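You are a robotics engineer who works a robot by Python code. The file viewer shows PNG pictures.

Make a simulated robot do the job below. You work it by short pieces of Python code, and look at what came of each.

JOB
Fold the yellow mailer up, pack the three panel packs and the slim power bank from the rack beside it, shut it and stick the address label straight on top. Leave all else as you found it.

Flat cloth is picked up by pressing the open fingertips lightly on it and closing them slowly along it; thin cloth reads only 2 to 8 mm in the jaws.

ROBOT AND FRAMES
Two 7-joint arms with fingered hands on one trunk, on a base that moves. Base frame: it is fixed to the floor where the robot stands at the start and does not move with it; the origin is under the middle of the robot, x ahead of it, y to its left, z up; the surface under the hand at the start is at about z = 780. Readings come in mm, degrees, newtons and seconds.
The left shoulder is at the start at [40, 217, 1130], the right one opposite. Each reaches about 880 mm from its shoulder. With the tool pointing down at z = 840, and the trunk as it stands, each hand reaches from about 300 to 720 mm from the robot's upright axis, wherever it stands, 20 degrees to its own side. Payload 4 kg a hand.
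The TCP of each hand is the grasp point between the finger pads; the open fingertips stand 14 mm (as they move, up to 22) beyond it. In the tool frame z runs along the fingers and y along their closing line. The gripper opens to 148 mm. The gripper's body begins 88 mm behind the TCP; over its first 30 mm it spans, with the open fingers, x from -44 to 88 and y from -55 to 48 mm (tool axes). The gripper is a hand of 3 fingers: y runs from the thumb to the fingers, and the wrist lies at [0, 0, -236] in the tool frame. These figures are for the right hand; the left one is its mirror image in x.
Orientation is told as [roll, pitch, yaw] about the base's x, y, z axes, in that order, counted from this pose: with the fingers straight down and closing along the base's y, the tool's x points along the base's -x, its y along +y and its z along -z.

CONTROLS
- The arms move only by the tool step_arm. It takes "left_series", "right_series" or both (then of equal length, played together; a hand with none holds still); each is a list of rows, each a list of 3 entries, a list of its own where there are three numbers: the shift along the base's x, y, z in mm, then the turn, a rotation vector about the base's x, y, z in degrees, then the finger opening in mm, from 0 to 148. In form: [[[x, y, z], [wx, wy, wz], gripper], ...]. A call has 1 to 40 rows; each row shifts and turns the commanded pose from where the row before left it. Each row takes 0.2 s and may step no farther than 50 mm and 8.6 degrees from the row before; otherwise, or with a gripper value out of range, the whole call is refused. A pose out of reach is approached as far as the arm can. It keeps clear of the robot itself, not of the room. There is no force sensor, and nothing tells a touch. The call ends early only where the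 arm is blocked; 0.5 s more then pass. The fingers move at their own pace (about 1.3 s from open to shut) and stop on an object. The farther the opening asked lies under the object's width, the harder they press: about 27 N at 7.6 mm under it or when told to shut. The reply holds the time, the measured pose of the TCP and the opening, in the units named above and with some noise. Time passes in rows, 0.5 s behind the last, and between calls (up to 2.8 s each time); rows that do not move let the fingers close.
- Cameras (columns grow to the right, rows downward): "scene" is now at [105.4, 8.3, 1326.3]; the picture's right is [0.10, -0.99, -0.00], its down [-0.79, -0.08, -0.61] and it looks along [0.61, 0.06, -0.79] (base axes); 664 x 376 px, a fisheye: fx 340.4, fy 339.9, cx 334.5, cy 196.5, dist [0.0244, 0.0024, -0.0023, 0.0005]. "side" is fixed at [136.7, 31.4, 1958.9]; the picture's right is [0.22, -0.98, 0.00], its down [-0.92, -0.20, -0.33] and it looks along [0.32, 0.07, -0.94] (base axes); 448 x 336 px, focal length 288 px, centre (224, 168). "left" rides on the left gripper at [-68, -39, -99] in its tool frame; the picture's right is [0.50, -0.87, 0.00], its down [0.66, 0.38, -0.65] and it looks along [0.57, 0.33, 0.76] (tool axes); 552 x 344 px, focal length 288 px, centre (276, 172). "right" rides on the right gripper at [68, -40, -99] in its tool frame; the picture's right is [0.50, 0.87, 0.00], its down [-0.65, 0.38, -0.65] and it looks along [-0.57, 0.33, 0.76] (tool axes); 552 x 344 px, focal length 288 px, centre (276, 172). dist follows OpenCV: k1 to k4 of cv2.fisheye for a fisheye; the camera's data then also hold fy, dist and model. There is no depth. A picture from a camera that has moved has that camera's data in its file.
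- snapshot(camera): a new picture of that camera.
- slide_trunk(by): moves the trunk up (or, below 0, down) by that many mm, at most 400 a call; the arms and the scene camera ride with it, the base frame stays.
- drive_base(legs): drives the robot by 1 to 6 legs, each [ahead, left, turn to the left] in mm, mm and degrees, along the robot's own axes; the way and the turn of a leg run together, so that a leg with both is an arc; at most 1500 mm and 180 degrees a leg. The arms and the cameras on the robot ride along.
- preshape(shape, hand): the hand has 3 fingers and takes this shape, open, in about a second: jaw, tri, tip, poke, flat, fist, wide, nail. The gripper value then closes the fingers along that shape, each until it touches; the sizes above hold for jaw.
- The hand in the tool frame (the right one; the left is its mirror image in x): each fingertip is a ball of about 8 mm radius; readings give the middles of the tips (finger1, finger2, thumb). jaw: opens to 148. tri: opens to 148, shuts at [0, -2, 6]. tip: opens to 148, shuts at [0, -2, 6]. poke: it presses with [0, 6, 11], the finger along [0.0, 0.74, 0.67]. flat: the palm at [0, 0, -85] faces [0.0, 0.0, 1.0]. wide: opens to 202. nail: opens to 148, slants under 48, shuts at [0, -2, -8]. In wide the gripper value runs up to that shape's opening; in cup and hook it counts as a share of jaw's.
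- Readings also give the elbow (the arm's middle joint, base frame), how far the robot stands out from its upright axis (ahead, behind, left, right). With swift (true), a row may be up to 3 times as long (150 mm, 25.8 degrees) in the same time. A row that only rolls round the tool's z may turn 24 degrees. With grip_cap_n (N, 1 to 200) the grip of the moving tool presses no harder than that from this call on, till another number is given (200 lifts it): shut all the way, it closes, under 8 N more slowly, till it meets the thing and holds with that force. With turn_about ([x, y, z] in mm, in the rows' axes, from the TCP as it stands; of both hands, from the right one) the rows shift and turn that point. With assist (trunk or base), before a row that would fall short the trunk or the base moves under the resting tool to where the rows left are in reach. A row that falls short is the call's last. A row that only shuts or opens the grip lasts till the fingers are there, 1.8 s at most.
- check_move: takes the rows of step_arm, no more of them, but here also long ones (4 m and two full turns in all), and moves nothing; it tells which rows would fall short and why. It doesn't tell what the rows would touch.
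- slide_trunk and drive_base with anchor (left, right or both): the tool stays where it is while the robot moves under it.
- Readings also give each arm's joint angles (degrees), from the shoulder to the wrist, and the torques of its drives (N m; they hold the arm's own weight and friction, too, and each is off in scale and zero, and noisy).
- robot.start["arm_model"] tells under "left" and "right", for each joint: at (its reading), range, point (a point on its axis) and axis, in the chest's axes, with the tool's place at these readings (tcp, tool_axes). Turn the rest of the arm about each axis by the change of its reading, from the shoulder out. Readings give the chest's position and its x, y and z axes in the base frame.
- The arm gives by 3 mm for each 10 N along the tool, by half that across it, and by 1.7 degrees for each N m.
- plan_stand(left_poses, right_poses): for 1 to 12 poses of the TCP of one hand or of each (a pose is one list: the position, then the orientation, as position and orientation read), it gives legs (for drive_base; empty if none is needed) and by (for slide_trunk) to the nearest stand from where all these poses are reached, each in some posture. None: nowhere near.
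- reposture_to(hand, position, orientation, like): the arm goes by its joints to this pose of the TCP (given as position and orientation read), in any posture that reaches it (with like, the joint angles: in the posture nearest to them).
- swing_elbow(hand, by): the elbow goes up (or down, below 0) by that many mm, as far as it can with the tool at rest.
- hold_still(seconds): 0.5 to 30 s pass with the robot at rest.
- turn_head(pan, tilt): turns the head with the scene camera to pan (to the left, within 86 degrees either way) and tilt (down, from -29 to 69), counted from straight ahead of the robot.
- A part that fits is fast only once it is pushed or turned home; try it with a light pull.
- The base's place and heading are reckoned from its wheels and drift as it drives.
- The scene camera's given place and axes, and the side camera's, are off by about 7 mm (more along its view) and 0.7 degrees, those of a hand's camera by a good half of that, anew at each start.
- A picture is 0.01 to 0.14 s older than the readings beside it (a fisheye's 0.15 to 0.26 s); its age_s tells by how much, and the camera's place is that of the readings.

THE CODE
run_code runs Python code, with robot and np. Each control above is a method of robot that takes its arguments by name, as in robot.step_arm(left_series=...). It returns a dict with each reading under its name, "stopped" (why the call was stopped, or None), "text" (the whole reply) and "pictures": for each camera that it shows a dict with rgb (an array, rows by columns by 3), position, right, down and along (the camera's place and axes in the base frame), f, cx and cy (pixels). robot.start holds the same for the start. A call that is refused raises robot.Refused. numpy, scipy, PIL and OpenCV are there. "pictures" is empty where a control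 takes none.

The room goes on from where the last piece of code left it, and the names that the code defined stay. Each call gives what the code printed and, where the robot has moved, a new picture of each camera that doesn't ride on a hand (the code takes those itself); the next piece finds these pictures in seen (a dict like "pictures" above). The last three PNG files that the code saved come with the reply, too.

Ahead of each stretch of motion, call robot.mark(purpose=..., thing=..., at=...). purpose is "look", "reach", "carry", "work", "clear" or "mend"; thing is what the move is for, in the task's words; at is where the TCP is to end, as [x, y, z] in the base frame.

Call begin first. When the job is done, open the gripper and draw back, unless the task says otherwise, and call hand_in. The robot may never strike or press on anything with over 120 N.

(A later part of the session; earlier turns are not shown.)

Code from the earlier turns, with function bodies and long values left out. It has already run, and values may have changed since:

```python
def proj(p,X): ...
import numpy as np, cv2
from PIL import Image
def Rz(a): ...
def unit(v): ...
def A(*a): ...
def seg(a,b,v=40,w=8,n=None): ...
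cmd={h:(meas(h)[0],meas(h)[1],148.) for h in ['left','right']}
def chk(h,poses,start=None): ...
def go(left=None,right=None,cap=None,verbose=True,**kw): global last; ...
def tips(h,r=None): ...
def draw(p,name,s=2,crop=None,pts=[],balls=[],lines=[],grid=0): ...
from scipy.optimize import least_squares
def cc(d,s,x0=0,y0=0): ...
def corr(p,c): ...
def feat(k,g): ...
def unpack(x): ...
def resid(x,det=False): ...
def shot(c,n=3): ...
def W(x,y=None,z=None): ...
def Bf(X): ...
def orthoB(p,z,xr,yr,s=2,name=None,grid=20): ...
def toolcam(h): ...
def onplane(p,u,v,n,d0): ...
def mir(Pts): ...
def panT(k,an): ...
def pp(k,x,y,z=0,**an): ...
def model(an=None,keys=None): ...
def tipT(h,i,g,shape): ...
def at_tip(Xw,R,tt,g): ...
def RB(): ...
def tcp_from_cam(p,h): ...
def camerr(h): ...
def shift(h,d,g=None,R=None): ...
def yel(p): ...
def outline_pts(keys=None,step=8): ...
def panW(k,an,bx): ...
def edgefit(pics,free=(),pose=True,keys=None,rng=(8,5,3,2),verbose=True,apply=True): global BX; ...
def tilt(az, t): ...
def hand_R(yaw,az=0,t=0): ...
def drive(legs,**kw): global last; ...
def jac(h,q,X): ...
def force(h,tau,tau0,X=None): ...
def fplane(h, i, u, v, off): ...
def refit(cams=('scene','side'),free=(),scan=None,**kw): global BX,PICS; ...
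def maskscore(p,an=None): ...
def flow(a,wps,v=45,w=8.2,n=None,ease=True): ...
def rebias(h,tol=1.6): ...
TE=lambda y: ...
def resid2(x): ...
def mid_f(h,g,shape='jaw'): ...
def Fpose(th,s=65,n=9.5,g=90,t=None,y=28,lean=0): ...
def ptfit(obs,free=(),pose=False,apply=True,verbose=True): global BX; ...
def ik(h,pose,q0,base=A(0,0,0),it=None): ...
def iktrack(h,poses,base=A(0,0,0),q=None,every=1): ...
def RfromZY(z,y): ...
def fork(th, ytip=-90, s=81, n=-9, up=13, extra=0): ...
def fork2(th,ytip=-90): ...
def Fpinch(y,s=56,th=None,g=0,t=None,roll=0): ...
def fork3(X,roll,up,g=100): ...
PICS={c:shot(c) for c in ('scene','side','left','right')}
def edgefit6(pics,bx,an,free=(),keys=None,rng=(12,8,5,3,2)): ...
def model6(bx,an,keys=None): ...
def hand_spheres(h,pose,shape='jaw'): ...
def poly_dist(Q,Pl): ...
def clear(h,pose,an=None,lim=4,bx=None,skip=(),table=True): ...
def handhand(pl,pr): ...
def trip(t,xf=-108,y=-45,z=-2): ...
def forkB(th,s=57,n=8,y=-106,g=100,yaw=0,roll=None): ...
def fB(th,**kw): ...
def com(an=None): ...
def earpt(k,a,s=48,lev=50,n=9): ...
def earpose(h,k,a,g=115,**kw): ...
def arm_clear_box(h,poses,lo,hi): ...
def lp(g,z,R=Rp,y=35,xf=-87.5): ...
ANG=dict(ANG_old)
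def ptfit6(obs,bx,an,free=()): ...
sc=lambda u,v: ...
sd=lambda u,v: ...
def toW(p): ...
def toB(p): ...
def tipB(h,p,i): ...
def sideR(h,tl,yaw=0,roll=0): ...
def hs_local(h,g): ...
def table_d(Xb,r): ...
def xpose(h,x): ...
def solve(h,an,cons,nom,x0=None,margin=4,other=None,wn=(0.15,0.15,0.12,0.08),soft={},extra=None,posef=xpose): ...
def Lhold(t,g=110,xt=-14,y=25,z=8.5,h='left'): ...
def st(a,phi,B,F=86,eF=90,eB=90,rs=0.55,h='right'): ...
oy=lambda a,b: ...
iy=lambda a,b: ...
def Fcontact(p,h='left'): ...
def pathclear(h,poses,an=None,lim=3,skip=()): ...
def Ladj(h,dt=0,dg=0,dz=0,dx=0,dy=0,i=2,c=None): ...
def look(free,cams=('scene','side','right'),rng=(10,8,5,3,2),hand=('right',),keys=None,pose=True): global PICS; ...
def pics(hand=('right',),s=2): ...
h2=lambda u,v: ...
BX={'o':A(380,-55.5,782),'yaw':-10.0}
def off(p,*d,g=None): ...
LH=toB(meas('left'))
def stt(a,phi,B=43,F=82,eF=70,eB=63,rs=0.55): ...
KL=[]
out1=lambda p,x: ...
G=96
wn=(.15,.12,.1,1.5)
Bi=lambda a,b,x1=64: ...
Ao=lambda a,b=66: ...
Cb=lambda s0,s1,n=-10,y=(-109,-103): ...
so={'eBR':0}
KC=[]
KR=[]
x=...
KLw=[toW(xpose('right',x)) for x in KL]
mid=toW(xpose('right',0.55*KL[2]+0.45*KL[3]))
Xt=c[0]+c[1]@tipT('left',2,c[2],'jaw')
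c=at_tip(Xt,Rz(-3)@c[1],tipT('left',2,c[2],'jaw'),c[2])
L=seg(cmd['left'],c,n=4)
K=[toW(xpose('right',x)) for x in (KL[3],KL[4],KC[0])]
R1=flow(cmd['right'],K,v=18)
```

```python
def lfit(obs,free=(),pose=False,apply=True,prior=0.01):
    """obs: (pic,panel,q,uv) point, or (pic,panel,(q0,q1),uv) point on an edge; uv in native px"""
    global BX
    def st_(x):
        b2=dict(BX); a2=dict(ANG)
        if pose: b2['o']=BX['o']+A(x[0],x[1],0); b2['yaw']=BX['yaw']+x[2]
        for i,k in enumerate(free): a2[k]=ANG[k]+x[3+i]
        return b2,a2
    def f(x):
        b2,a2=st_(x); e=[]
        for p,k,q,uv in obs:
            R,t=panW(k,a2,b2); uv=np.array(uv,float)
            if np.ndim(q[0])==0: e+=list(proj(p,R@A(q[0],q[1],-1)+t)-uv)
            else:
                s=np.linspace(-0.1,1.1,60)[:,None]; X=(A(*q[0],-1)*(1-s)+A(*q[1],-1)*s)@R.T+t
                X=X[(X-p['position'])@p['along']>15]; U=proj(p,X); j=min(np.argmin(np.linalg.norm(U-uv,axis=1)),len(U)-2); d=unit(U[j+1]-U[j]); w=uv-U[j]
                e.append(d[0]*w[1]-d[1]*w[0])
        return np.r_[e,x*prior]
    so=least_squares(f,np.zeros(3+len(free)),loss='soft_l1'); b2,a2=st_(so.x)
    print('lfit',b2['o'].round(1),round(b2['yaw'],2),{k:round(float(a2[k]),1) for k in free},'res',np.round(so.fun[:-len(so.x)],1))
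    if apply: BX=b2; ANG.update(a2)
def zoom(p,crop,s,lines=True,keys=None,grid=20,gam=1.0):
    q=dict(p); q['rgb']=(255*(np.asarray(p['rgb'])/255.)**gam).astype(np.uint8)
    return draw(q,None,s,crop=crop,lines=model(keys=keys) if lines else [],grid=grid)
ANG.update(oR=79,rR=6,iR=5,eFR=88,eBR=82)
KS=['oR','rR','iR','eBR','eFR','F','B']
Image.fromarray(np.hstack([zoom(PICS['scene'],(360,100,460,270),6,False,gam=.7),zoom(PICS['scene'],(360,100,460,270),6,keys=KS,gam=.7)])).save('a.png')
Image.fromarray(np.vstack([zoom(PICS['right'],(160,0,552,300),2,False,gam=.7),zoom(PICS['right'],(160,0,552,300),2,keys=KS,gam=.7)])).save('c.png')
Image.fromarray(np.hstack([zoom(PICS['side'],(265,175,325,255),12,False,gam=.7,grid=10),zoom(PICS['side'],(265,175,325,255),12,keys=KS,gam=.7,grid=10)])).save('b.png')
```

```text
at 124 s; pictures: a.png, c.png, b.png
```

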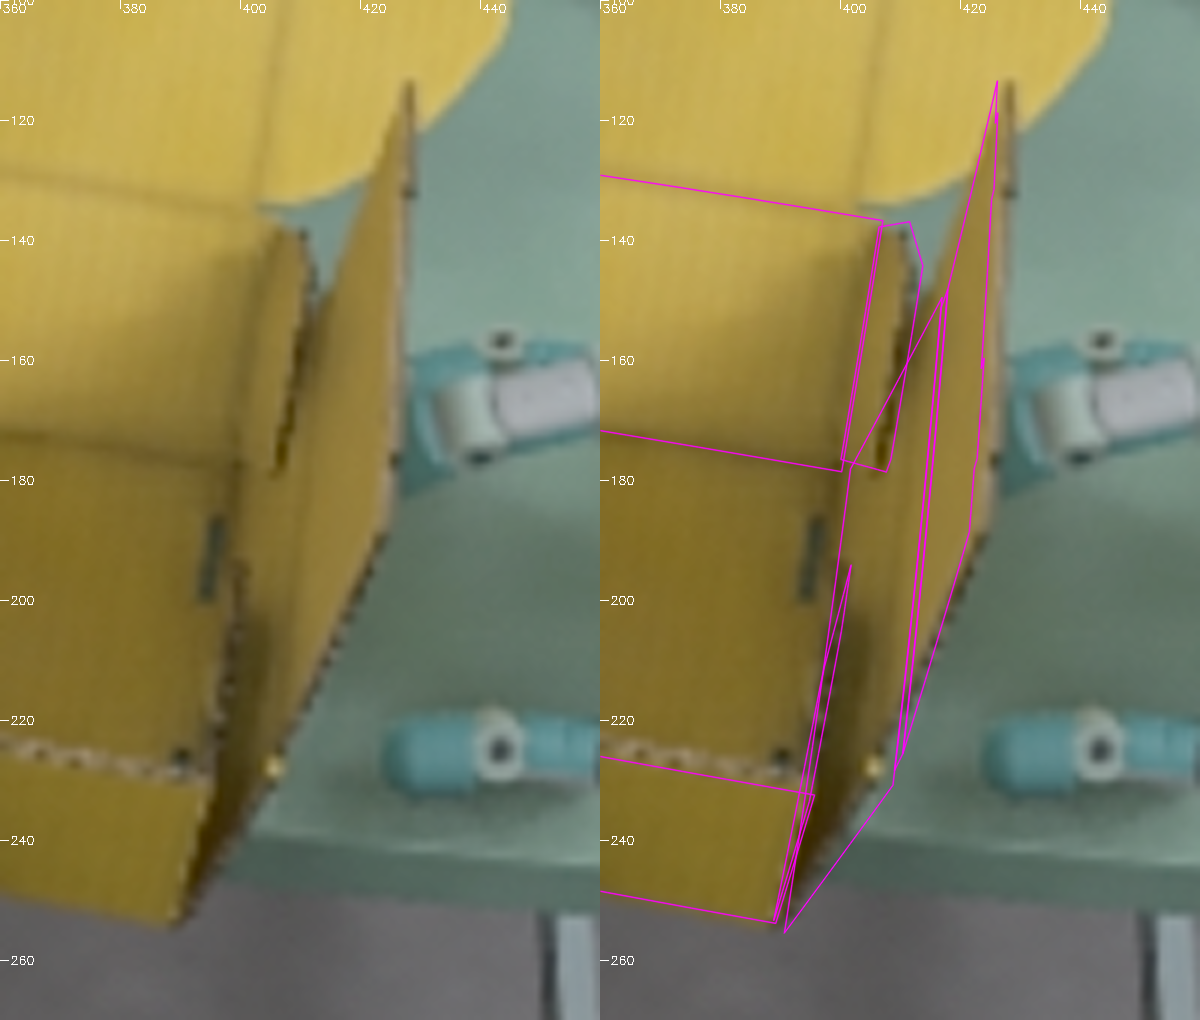

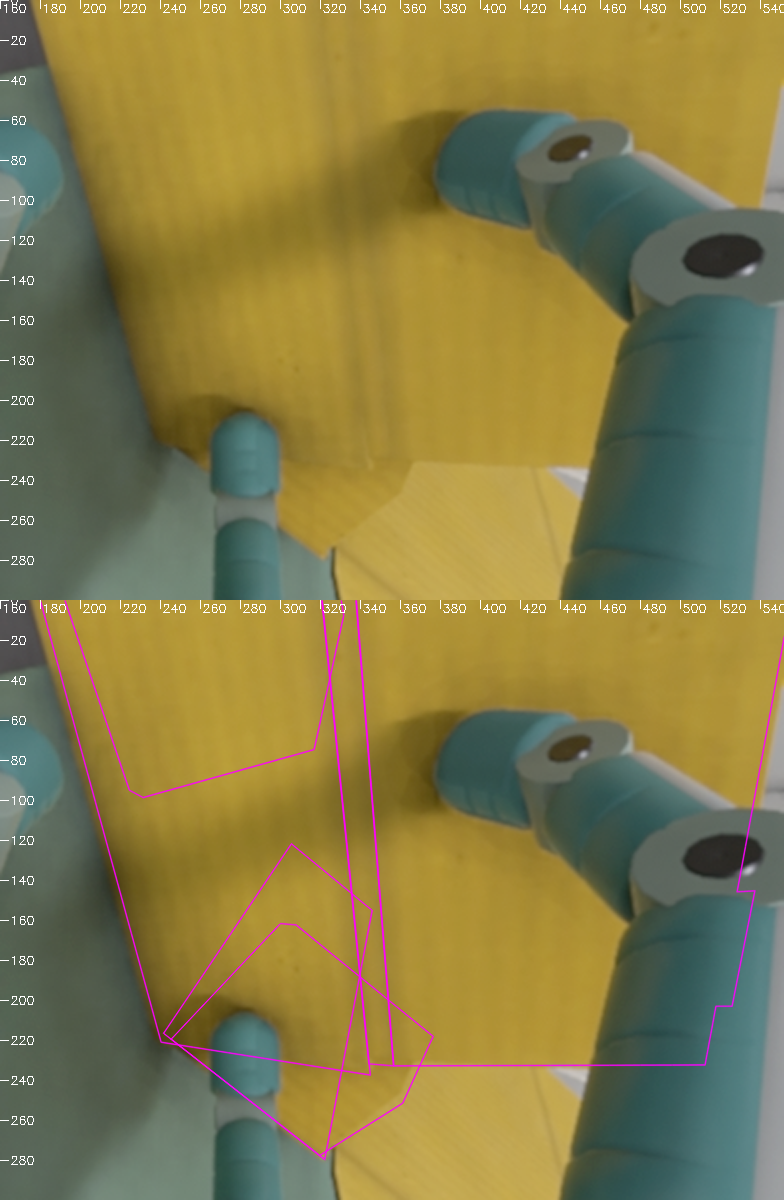

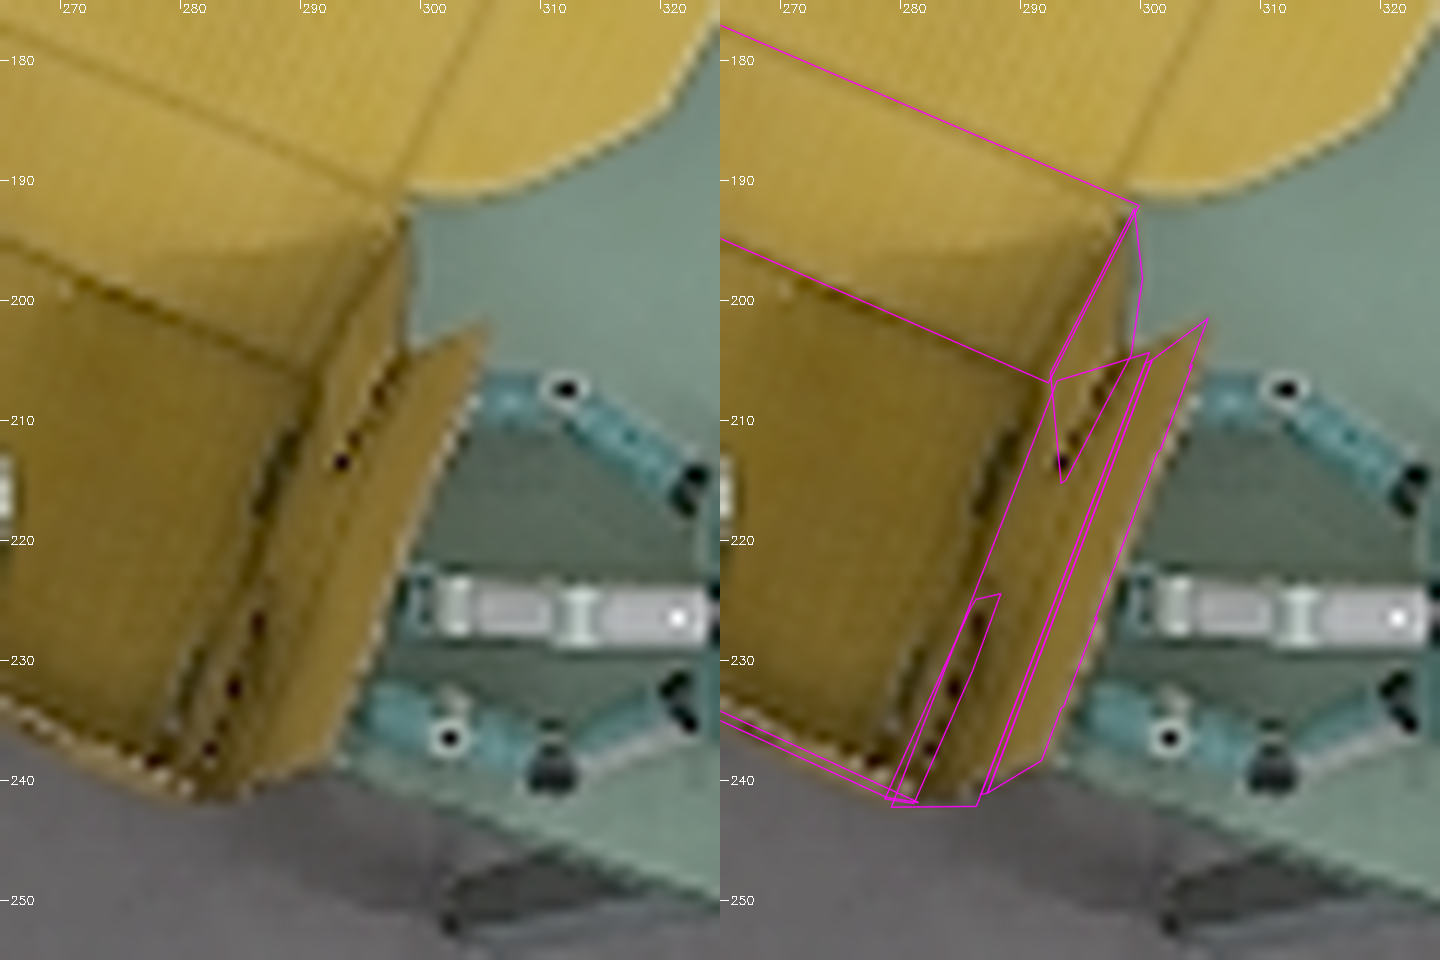

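```python
R_,S,D=PICS['right'],PICS['scene'],PICS['side']
obs=[(R_,'oR',(78.5,-121.3),(238,220)),(R_,'oR',((78.5,-121.3),(-78.5,-121.3)),(178,0)),(R_,'oR',(78.5,-196.5),(345,234)),(R_,'iR',((74.5,-203.5),(71.5,-276)),(420,232)),(R_,'B',(152,-118),(322,279)),
(S,'oR',(-78.5,-196.5),(405.7,229)),(S,'iR',(71.5,-276),(428,113.5)),(S,'iR',(-71.5,-276),(424.5,189)),(S,'oR',(-78.5,-121.3),(390,254.5)),(S,'iL',(71.5,276),(199,148.3)),(S,'iL',(-71.5,276),(165,204))]
lfit(obs,free=('oR','iR','B'),pose=True)
K=[toW(xpose('right',x)) for x in KC]
k1=off(K[1],0,2,0); k2=off(K[2],2,1,0)
R1=flow(cmd['right'],[k1,k2],v=16)
print(len(R1),chk('right',R1),pathclear('right',R1,{'oR':78,'eBR':83},lim=2,skip=('iR','rR')))
```

```text
lfit [384.4 -50.2 782. ] -12.15 {'oR': 81.5, 'iR': -3.0, 'B': 43.8} res [ 2.4  1.  -2.2  1.3 -0.1  0.   0.   0.1  0.4  1.2  0.4  0.3 -0.4  0.
  0.4  1.   0.8  0.5  0.   0.4]
6 every row is in reach
right fingertips at the last pose, as now bent (base frame): [[424.0, -186.0, 882.0], [492.0, -185.0, 816.0], [402.0, -208.0, 797.0]] {0: {'f2t-oR': -1}}
at 124 s; pictures: scene, side
```

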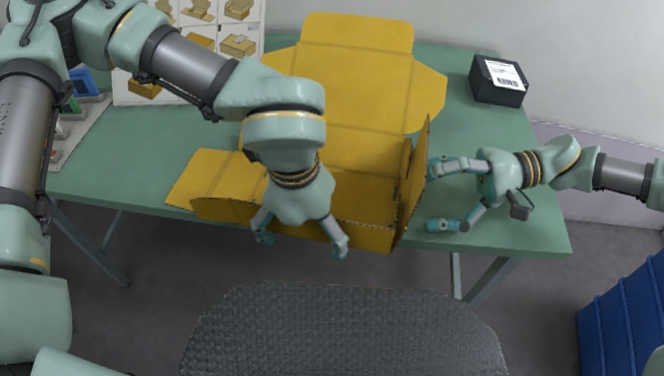

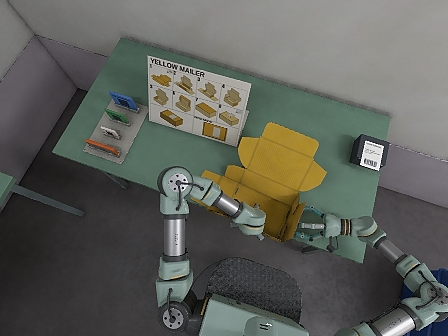

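```python
k2=off(K[2],0,2,-1)
R1=flow(cmd['right'],[k1,k2],v=16)
robot.mark(purpose='work',thing='yellow mailer (right side wall)',at=list(map(float,R1[-1][0])))
go(None,R1)
ANG.update(oR=82,rR=22,iR=18,eBR=88)
def view(h='right',cropS=(340,90,480,270),cropD=(255,170,325,255),keys=None,gam=.7,n=3):
    global PICS
    PICS={c:shot(c,n) for c in('scene','side','right','left')}
    reshow(h,cropS,cropD,keys,gam)
    for hh in cmd: print(hh,[np.round(Bf(q),1).tolist() for q in tips(hh)])
def reshow(h='right',cropS=(340,90,480,270),cropD=(255,170,325,255),keys=None,gam=.7):
    keys=keys or KS
    Image.fromarray(np.hstack([zoom(PICS['scene'],cropS,5,False,gam=gam),zoom(PICS['scene'],cropS,5,keys=keys,gam=gam)])).save('a.png')
    Image.fromarray(np.hstack([zoom(PICS['side'],cropD,10,False,gam=gam,grid=10),zoom(PICS['side'],cropD,10,keys=keys,gam=gam,grid=10)])).save('b.png')
    o='left' if h=='right' else 'right'
    Image.fromarray(np.vstack([zoom(PICS[h],None,2,keys=keys,gam=gam),zoom(PICS[o],None,2,keys=keys,gam=gam)])).save('c.png')
KS=['oR','rR','iR','eBR','eFR','F','B','lid','dR']
view()
```

```text
right t 125.5 pos [ 438.7 -197.4  833.4] err [ 0.5 -1.   0.6] rpy [73.6, 45.4, 0.0] dang 0.5 gap 96.2 tips [[49.3, 27.8, 5.6], [-49.2, 28.0, 5.7], [0.2, -55.9, 5.9]] q [87.1, 38.9, -114.9, 73.5, -20.7, 82.0, 89.0]
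left [[-91.3, 63.8, -3.7], [-88.7, -44.4, -3.7], [2.4, 13.3, 8.2]]
right [[64.9, -123.1, 104.1], [132.6, -108.3, 34.1], [47.6, -150.7, 12.7]]
at 126 s; pictures: scene, side, a.png, b.png, c.png
```

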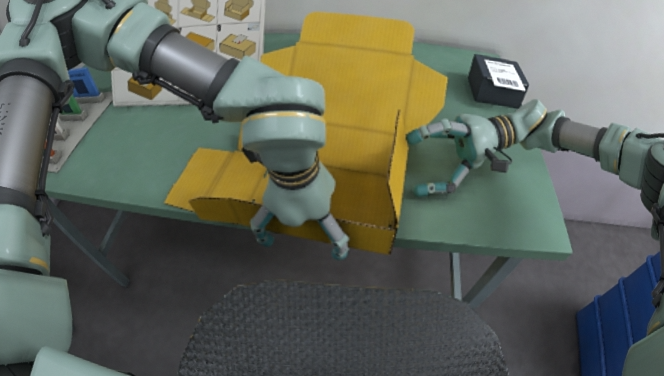

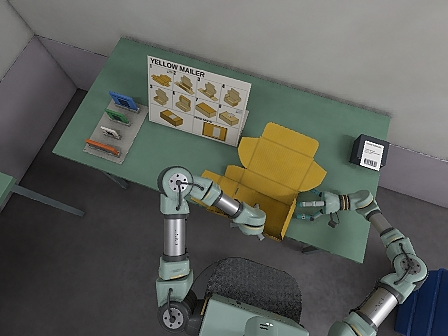

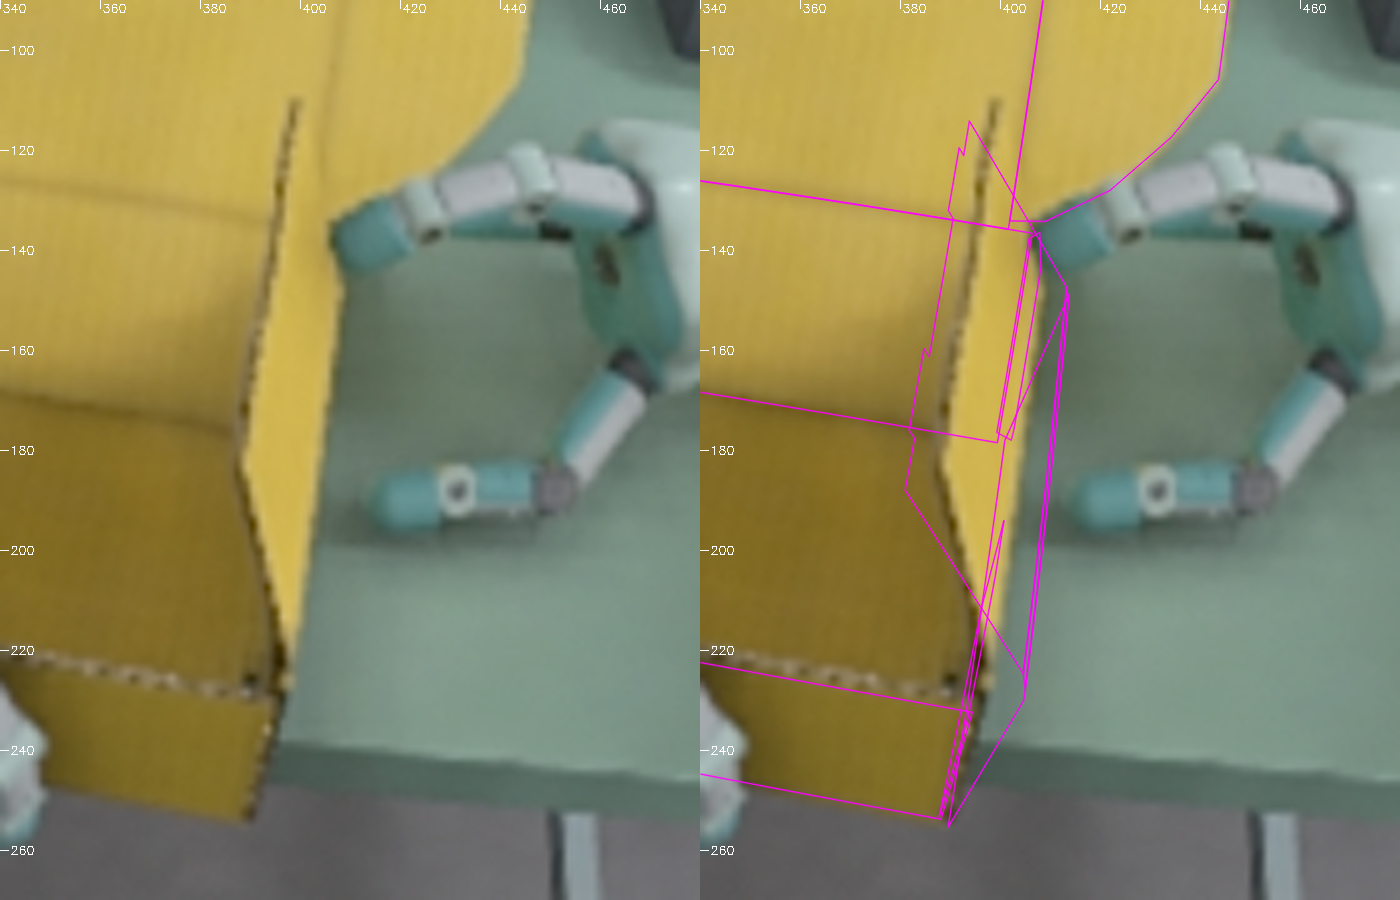

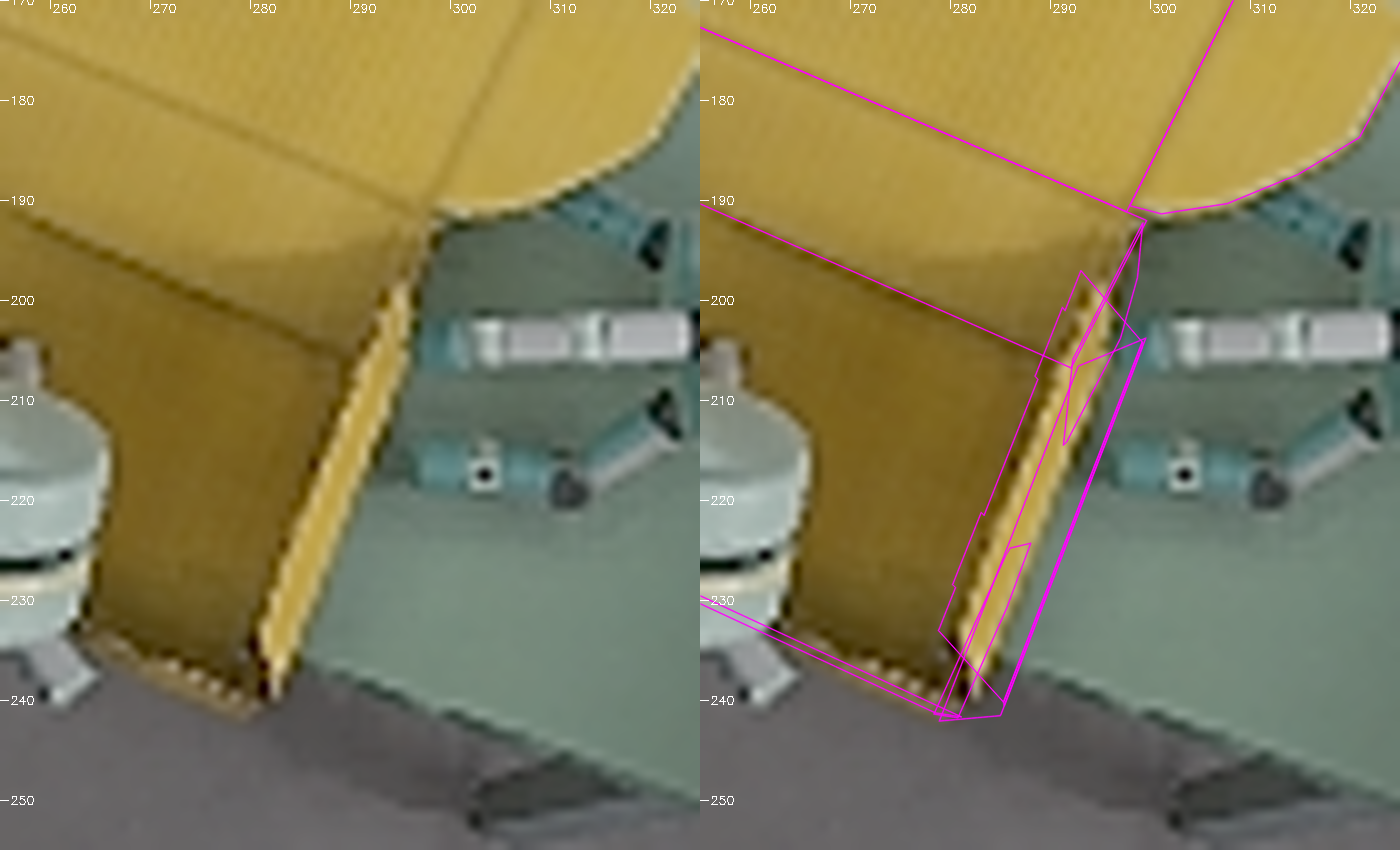

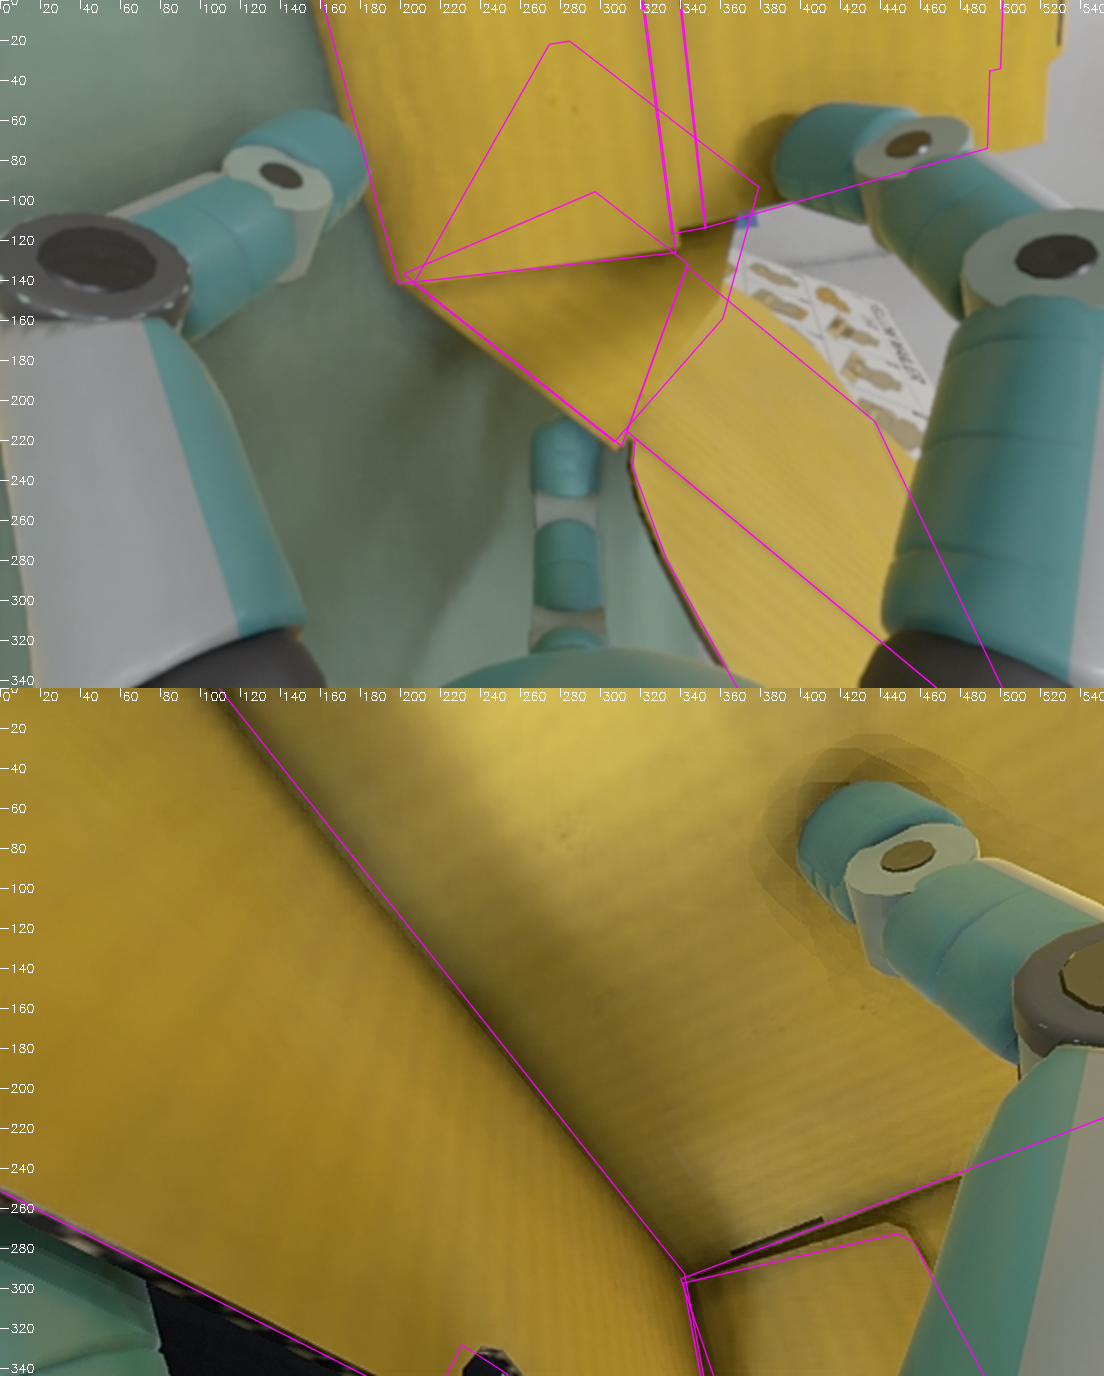

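```python
KC[4][6]=96
x3=solve('right',stt(89,32,B=65,eF=90,eB=90),[Cb(54,66,y=(-107,-104)),Bi(18,50),Ao(26)],A(13,17,20,96),other=LH,wn=(.15,.12,.1,3),x0=KC[3],soft=so)
x4=solve('right',stt(89,40,B=87,eF=90,eB=90),[Cb(54,64,y=(-107,-104)),Bi(18,60),Ao(36)],A(15,15,20,96),other=LH,wn=(.15,.12,.1,3),x0=KC[4],soft=so)
x3[6]=x4[6]=cmd['right'][2]
R1=flow(cmd['right'],[toW(xpose('right',x)) for x in(x3,x4)],v=9)
print(len(R1),chk('right',R1))
```

```text
{'F': 82, 'B': 65, 'eFR': 90, 'eBR': 90, 'oR': 89, 'rR': 18, 'iR': 14} x [62, -119, 75, 13, 14, 21, 96] tips [[48, -103, 128], [113, -104, 54], [20, -131, 38]] cost 0 {'f2t-B': 0, 'tht-oR': 0, 'f1t-iR': 0} tab 32
{'F': 82, 'B': 87, 'eFR': 90, 'eBR': 90, 'oR': 89} x [37, -117, 72, 17, 13, 19, 96] tips [[22, -98, 123], [89, -104, 53], [-3, -131, 35]] cost 0 {'f2t-B': 0, 'tht-oR': 0, 'f1t-iR': 0} tab 29
7 every row is in reach
right fingertips at the last pose, as now bent (base frame): [[385.0, -152.0, 905.0], [449.0, -172.0, 834.0], [354.0, -179.0, 817.0]]
at 126 s; pictures: scene, side
```

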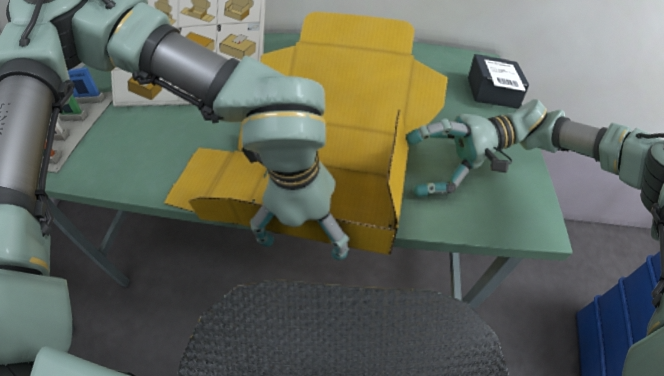

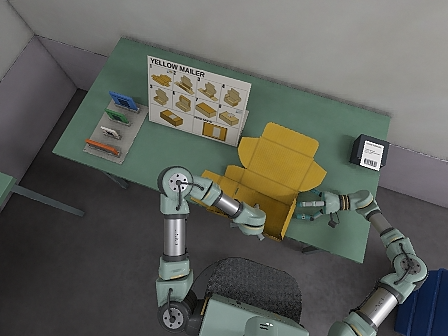

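```python
L=seg(cmd['left'],Ladj('left',-4,0,0),n=4)
R1=[off(p,0,1,0) for p in R1]
robot.mark(purpose='work',thing='yellow mailer (right side wall)',at=list(map(float,R1[-1][0])))
go(L,R1)
ANG.update(oR=90,rR=21,iR=17,eBR=90,eFR=90,B=87,F=86,lid=-3)
view(cropS=(320,90,460,270))
```

```text
left t 127.6 pos [329.6 -27.3 792.1] err [ 4.4 -0.8 10.2] rpy [-3.1, 0.0, 79.2] dang 3.8 gap 106.2 tips [[-53.7, 30.8, 6.3], [53.2, 30.4, 5.5], [-0.8, -62.3, 5.8]] q [111.9, 22.1, -116.5, 125.9, -107.8, 75.7, 71.2]
right t 127.6 pos [ 396.4 -172.4  854.8] err [-0.  -1.3  0.6] rpy [65.4, 46.8, -17.4] dang 0.5 gap 81.9 tips [[39.9, 23.0, 6.2], [-41.2, 25.8, 6.0], [-0.2, -50.0, 5.3]] q [95.4, 48.7, -118.4, 101.8, -11.0, 47.3, 108.4]
left [[-90.0, 63.8, 2.1], [-87.2, -43.0, 3.0], [4.1, 13.1, 7.7]]
right [[25.0, -100.5, 114.4], [82.3, -104.8, 57.1], [1.5, -129.7, 40.0]]
at 128 s; pictures: scene, side, a.png, b.png, c.png
```

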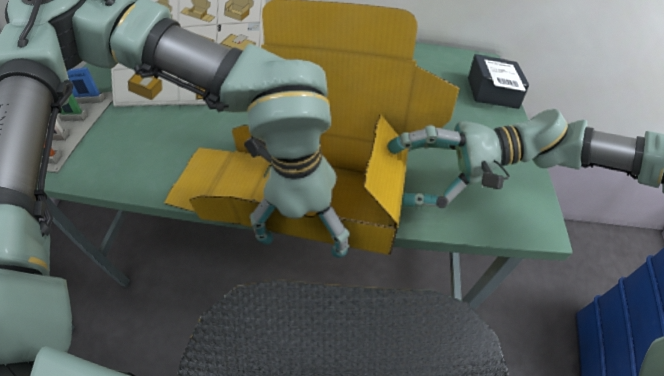

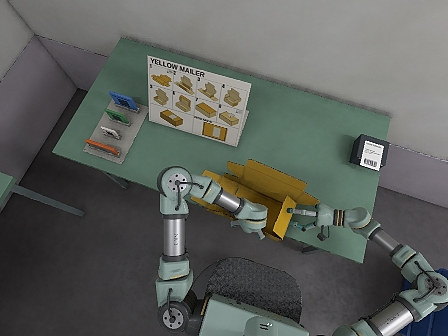

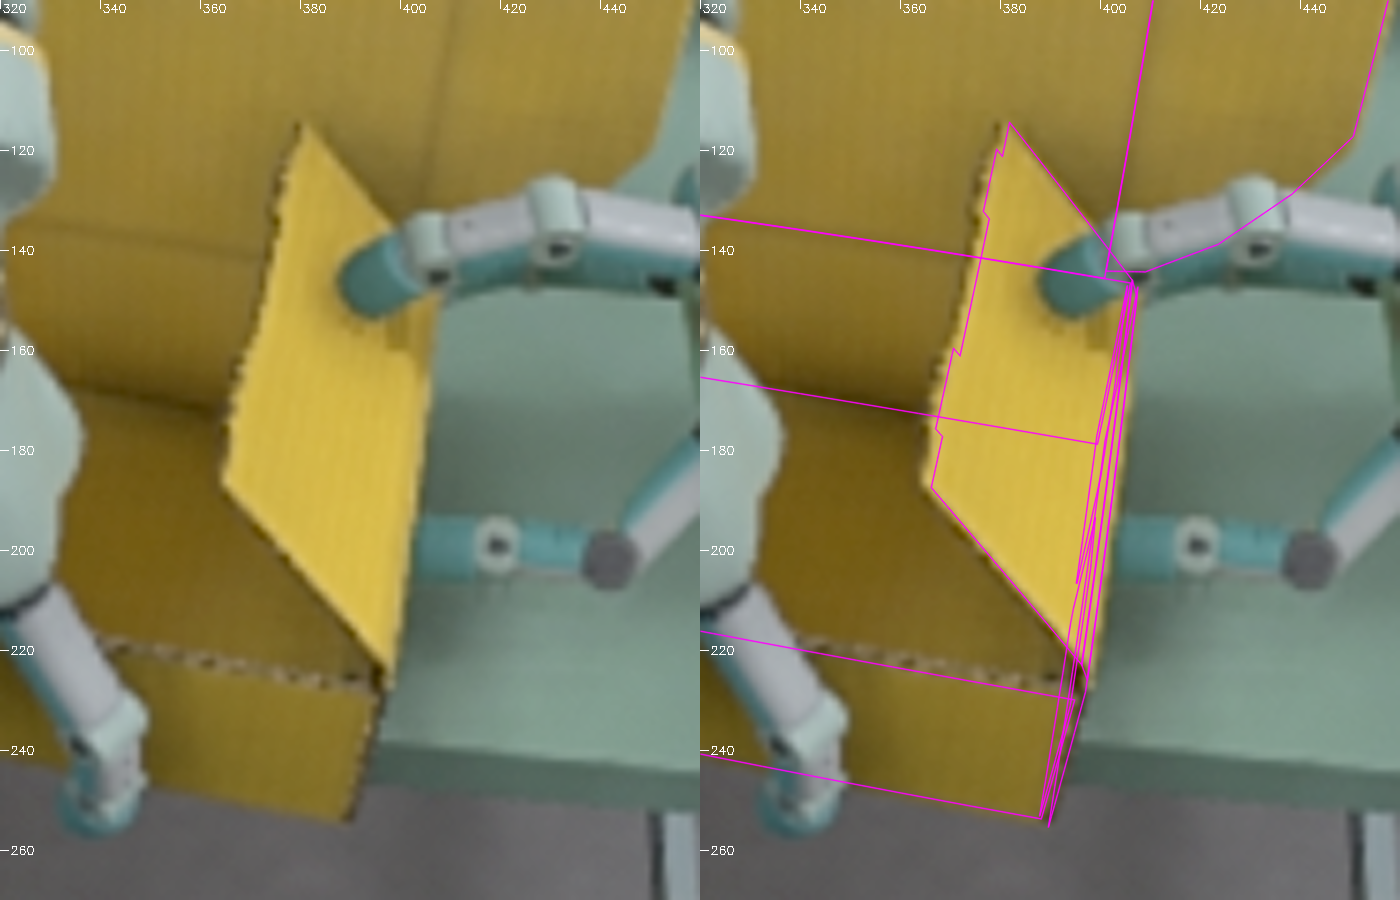

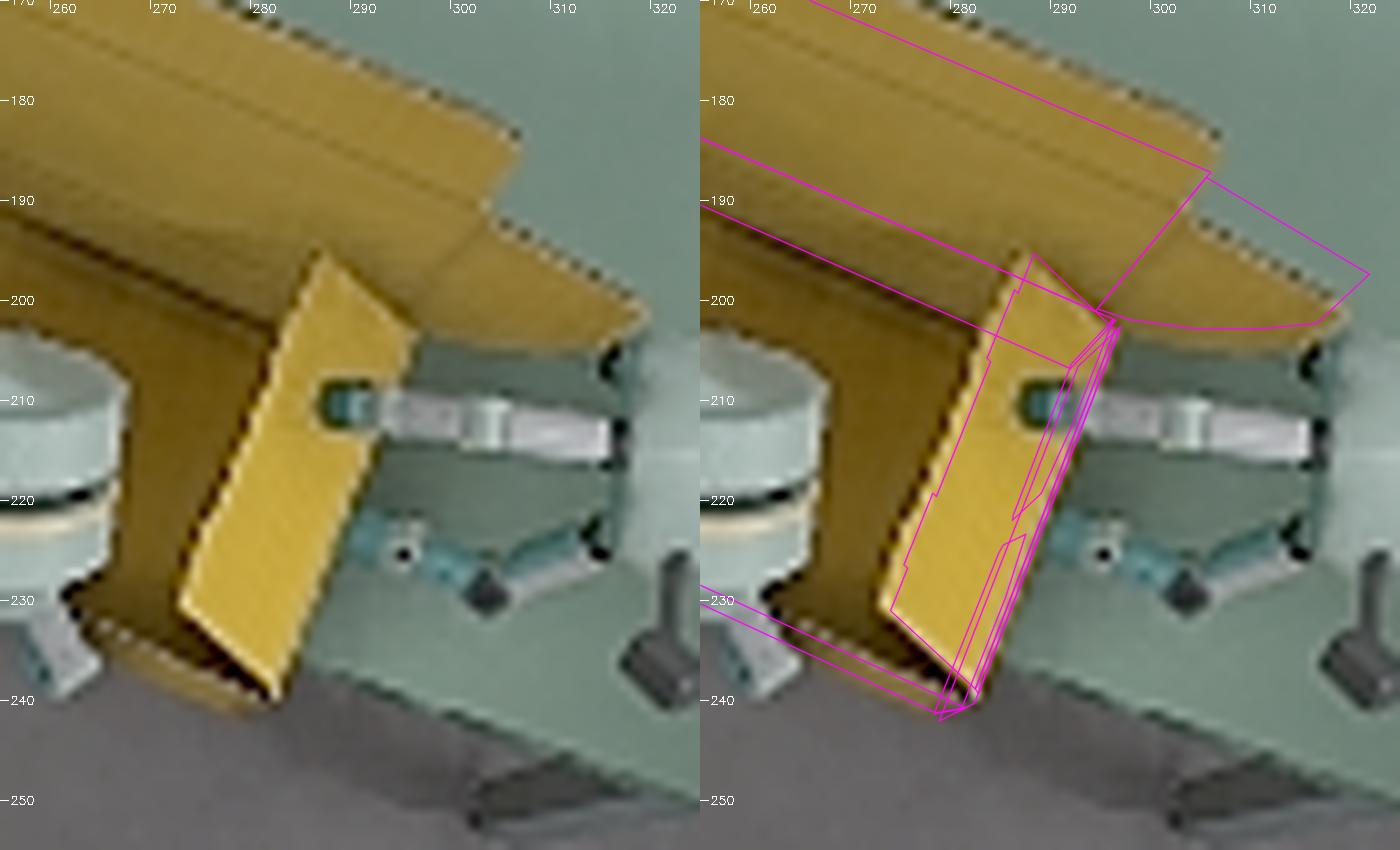

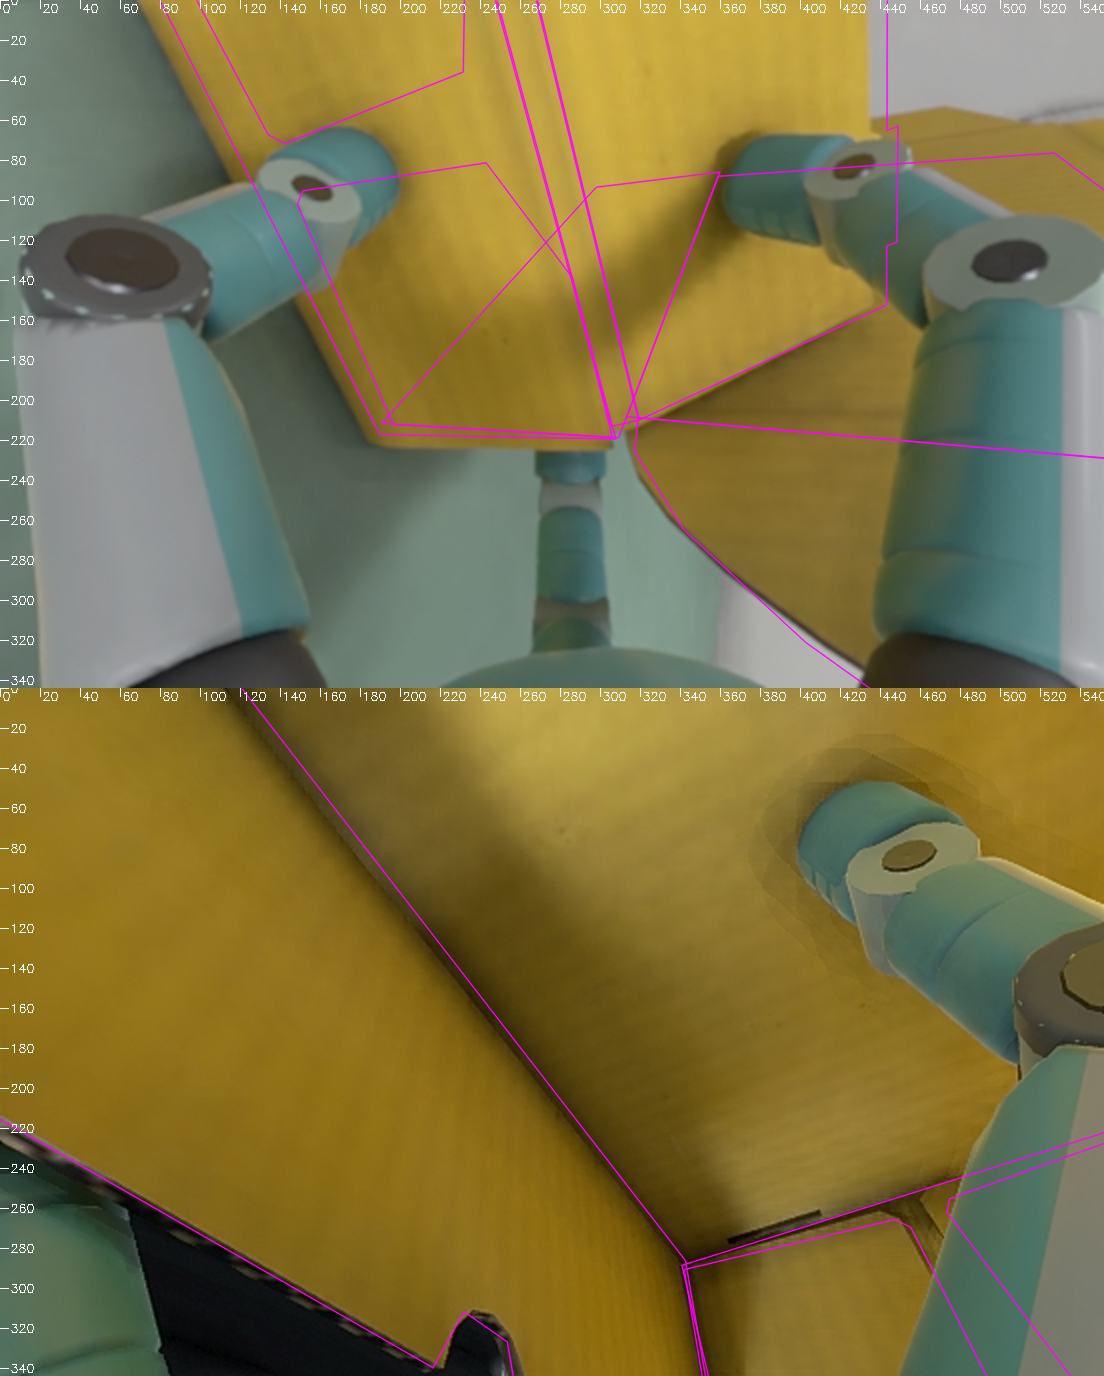

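```python
r=robot.snapshot(camera='right'); print(r['text'])
r=robot.check_move(right_series=[[[0,0,0],[0,0,0],96]]); print(r['text'])
view(cropS=(320,90,460,270))
```

```text
taken
every row is in reach
right fingertips at the last pose, as now bent (base frame): [[388.0, -154.0, 895.0], [443.0, -170.0, 839.0], [359.0, -177.0, 822.0]]
left [[-90.0, 63.8, 2.1], [-87.2, -43.0, 3.0], [4.1, 13.1, 7.7]]
right [[25.0, -100.5, 114.4], [82.3, -104.8, 57.1], [1.5, -129.7, 40.0]]
at 128 s; pictures: scene, side, a.png, b.png, c.png
```

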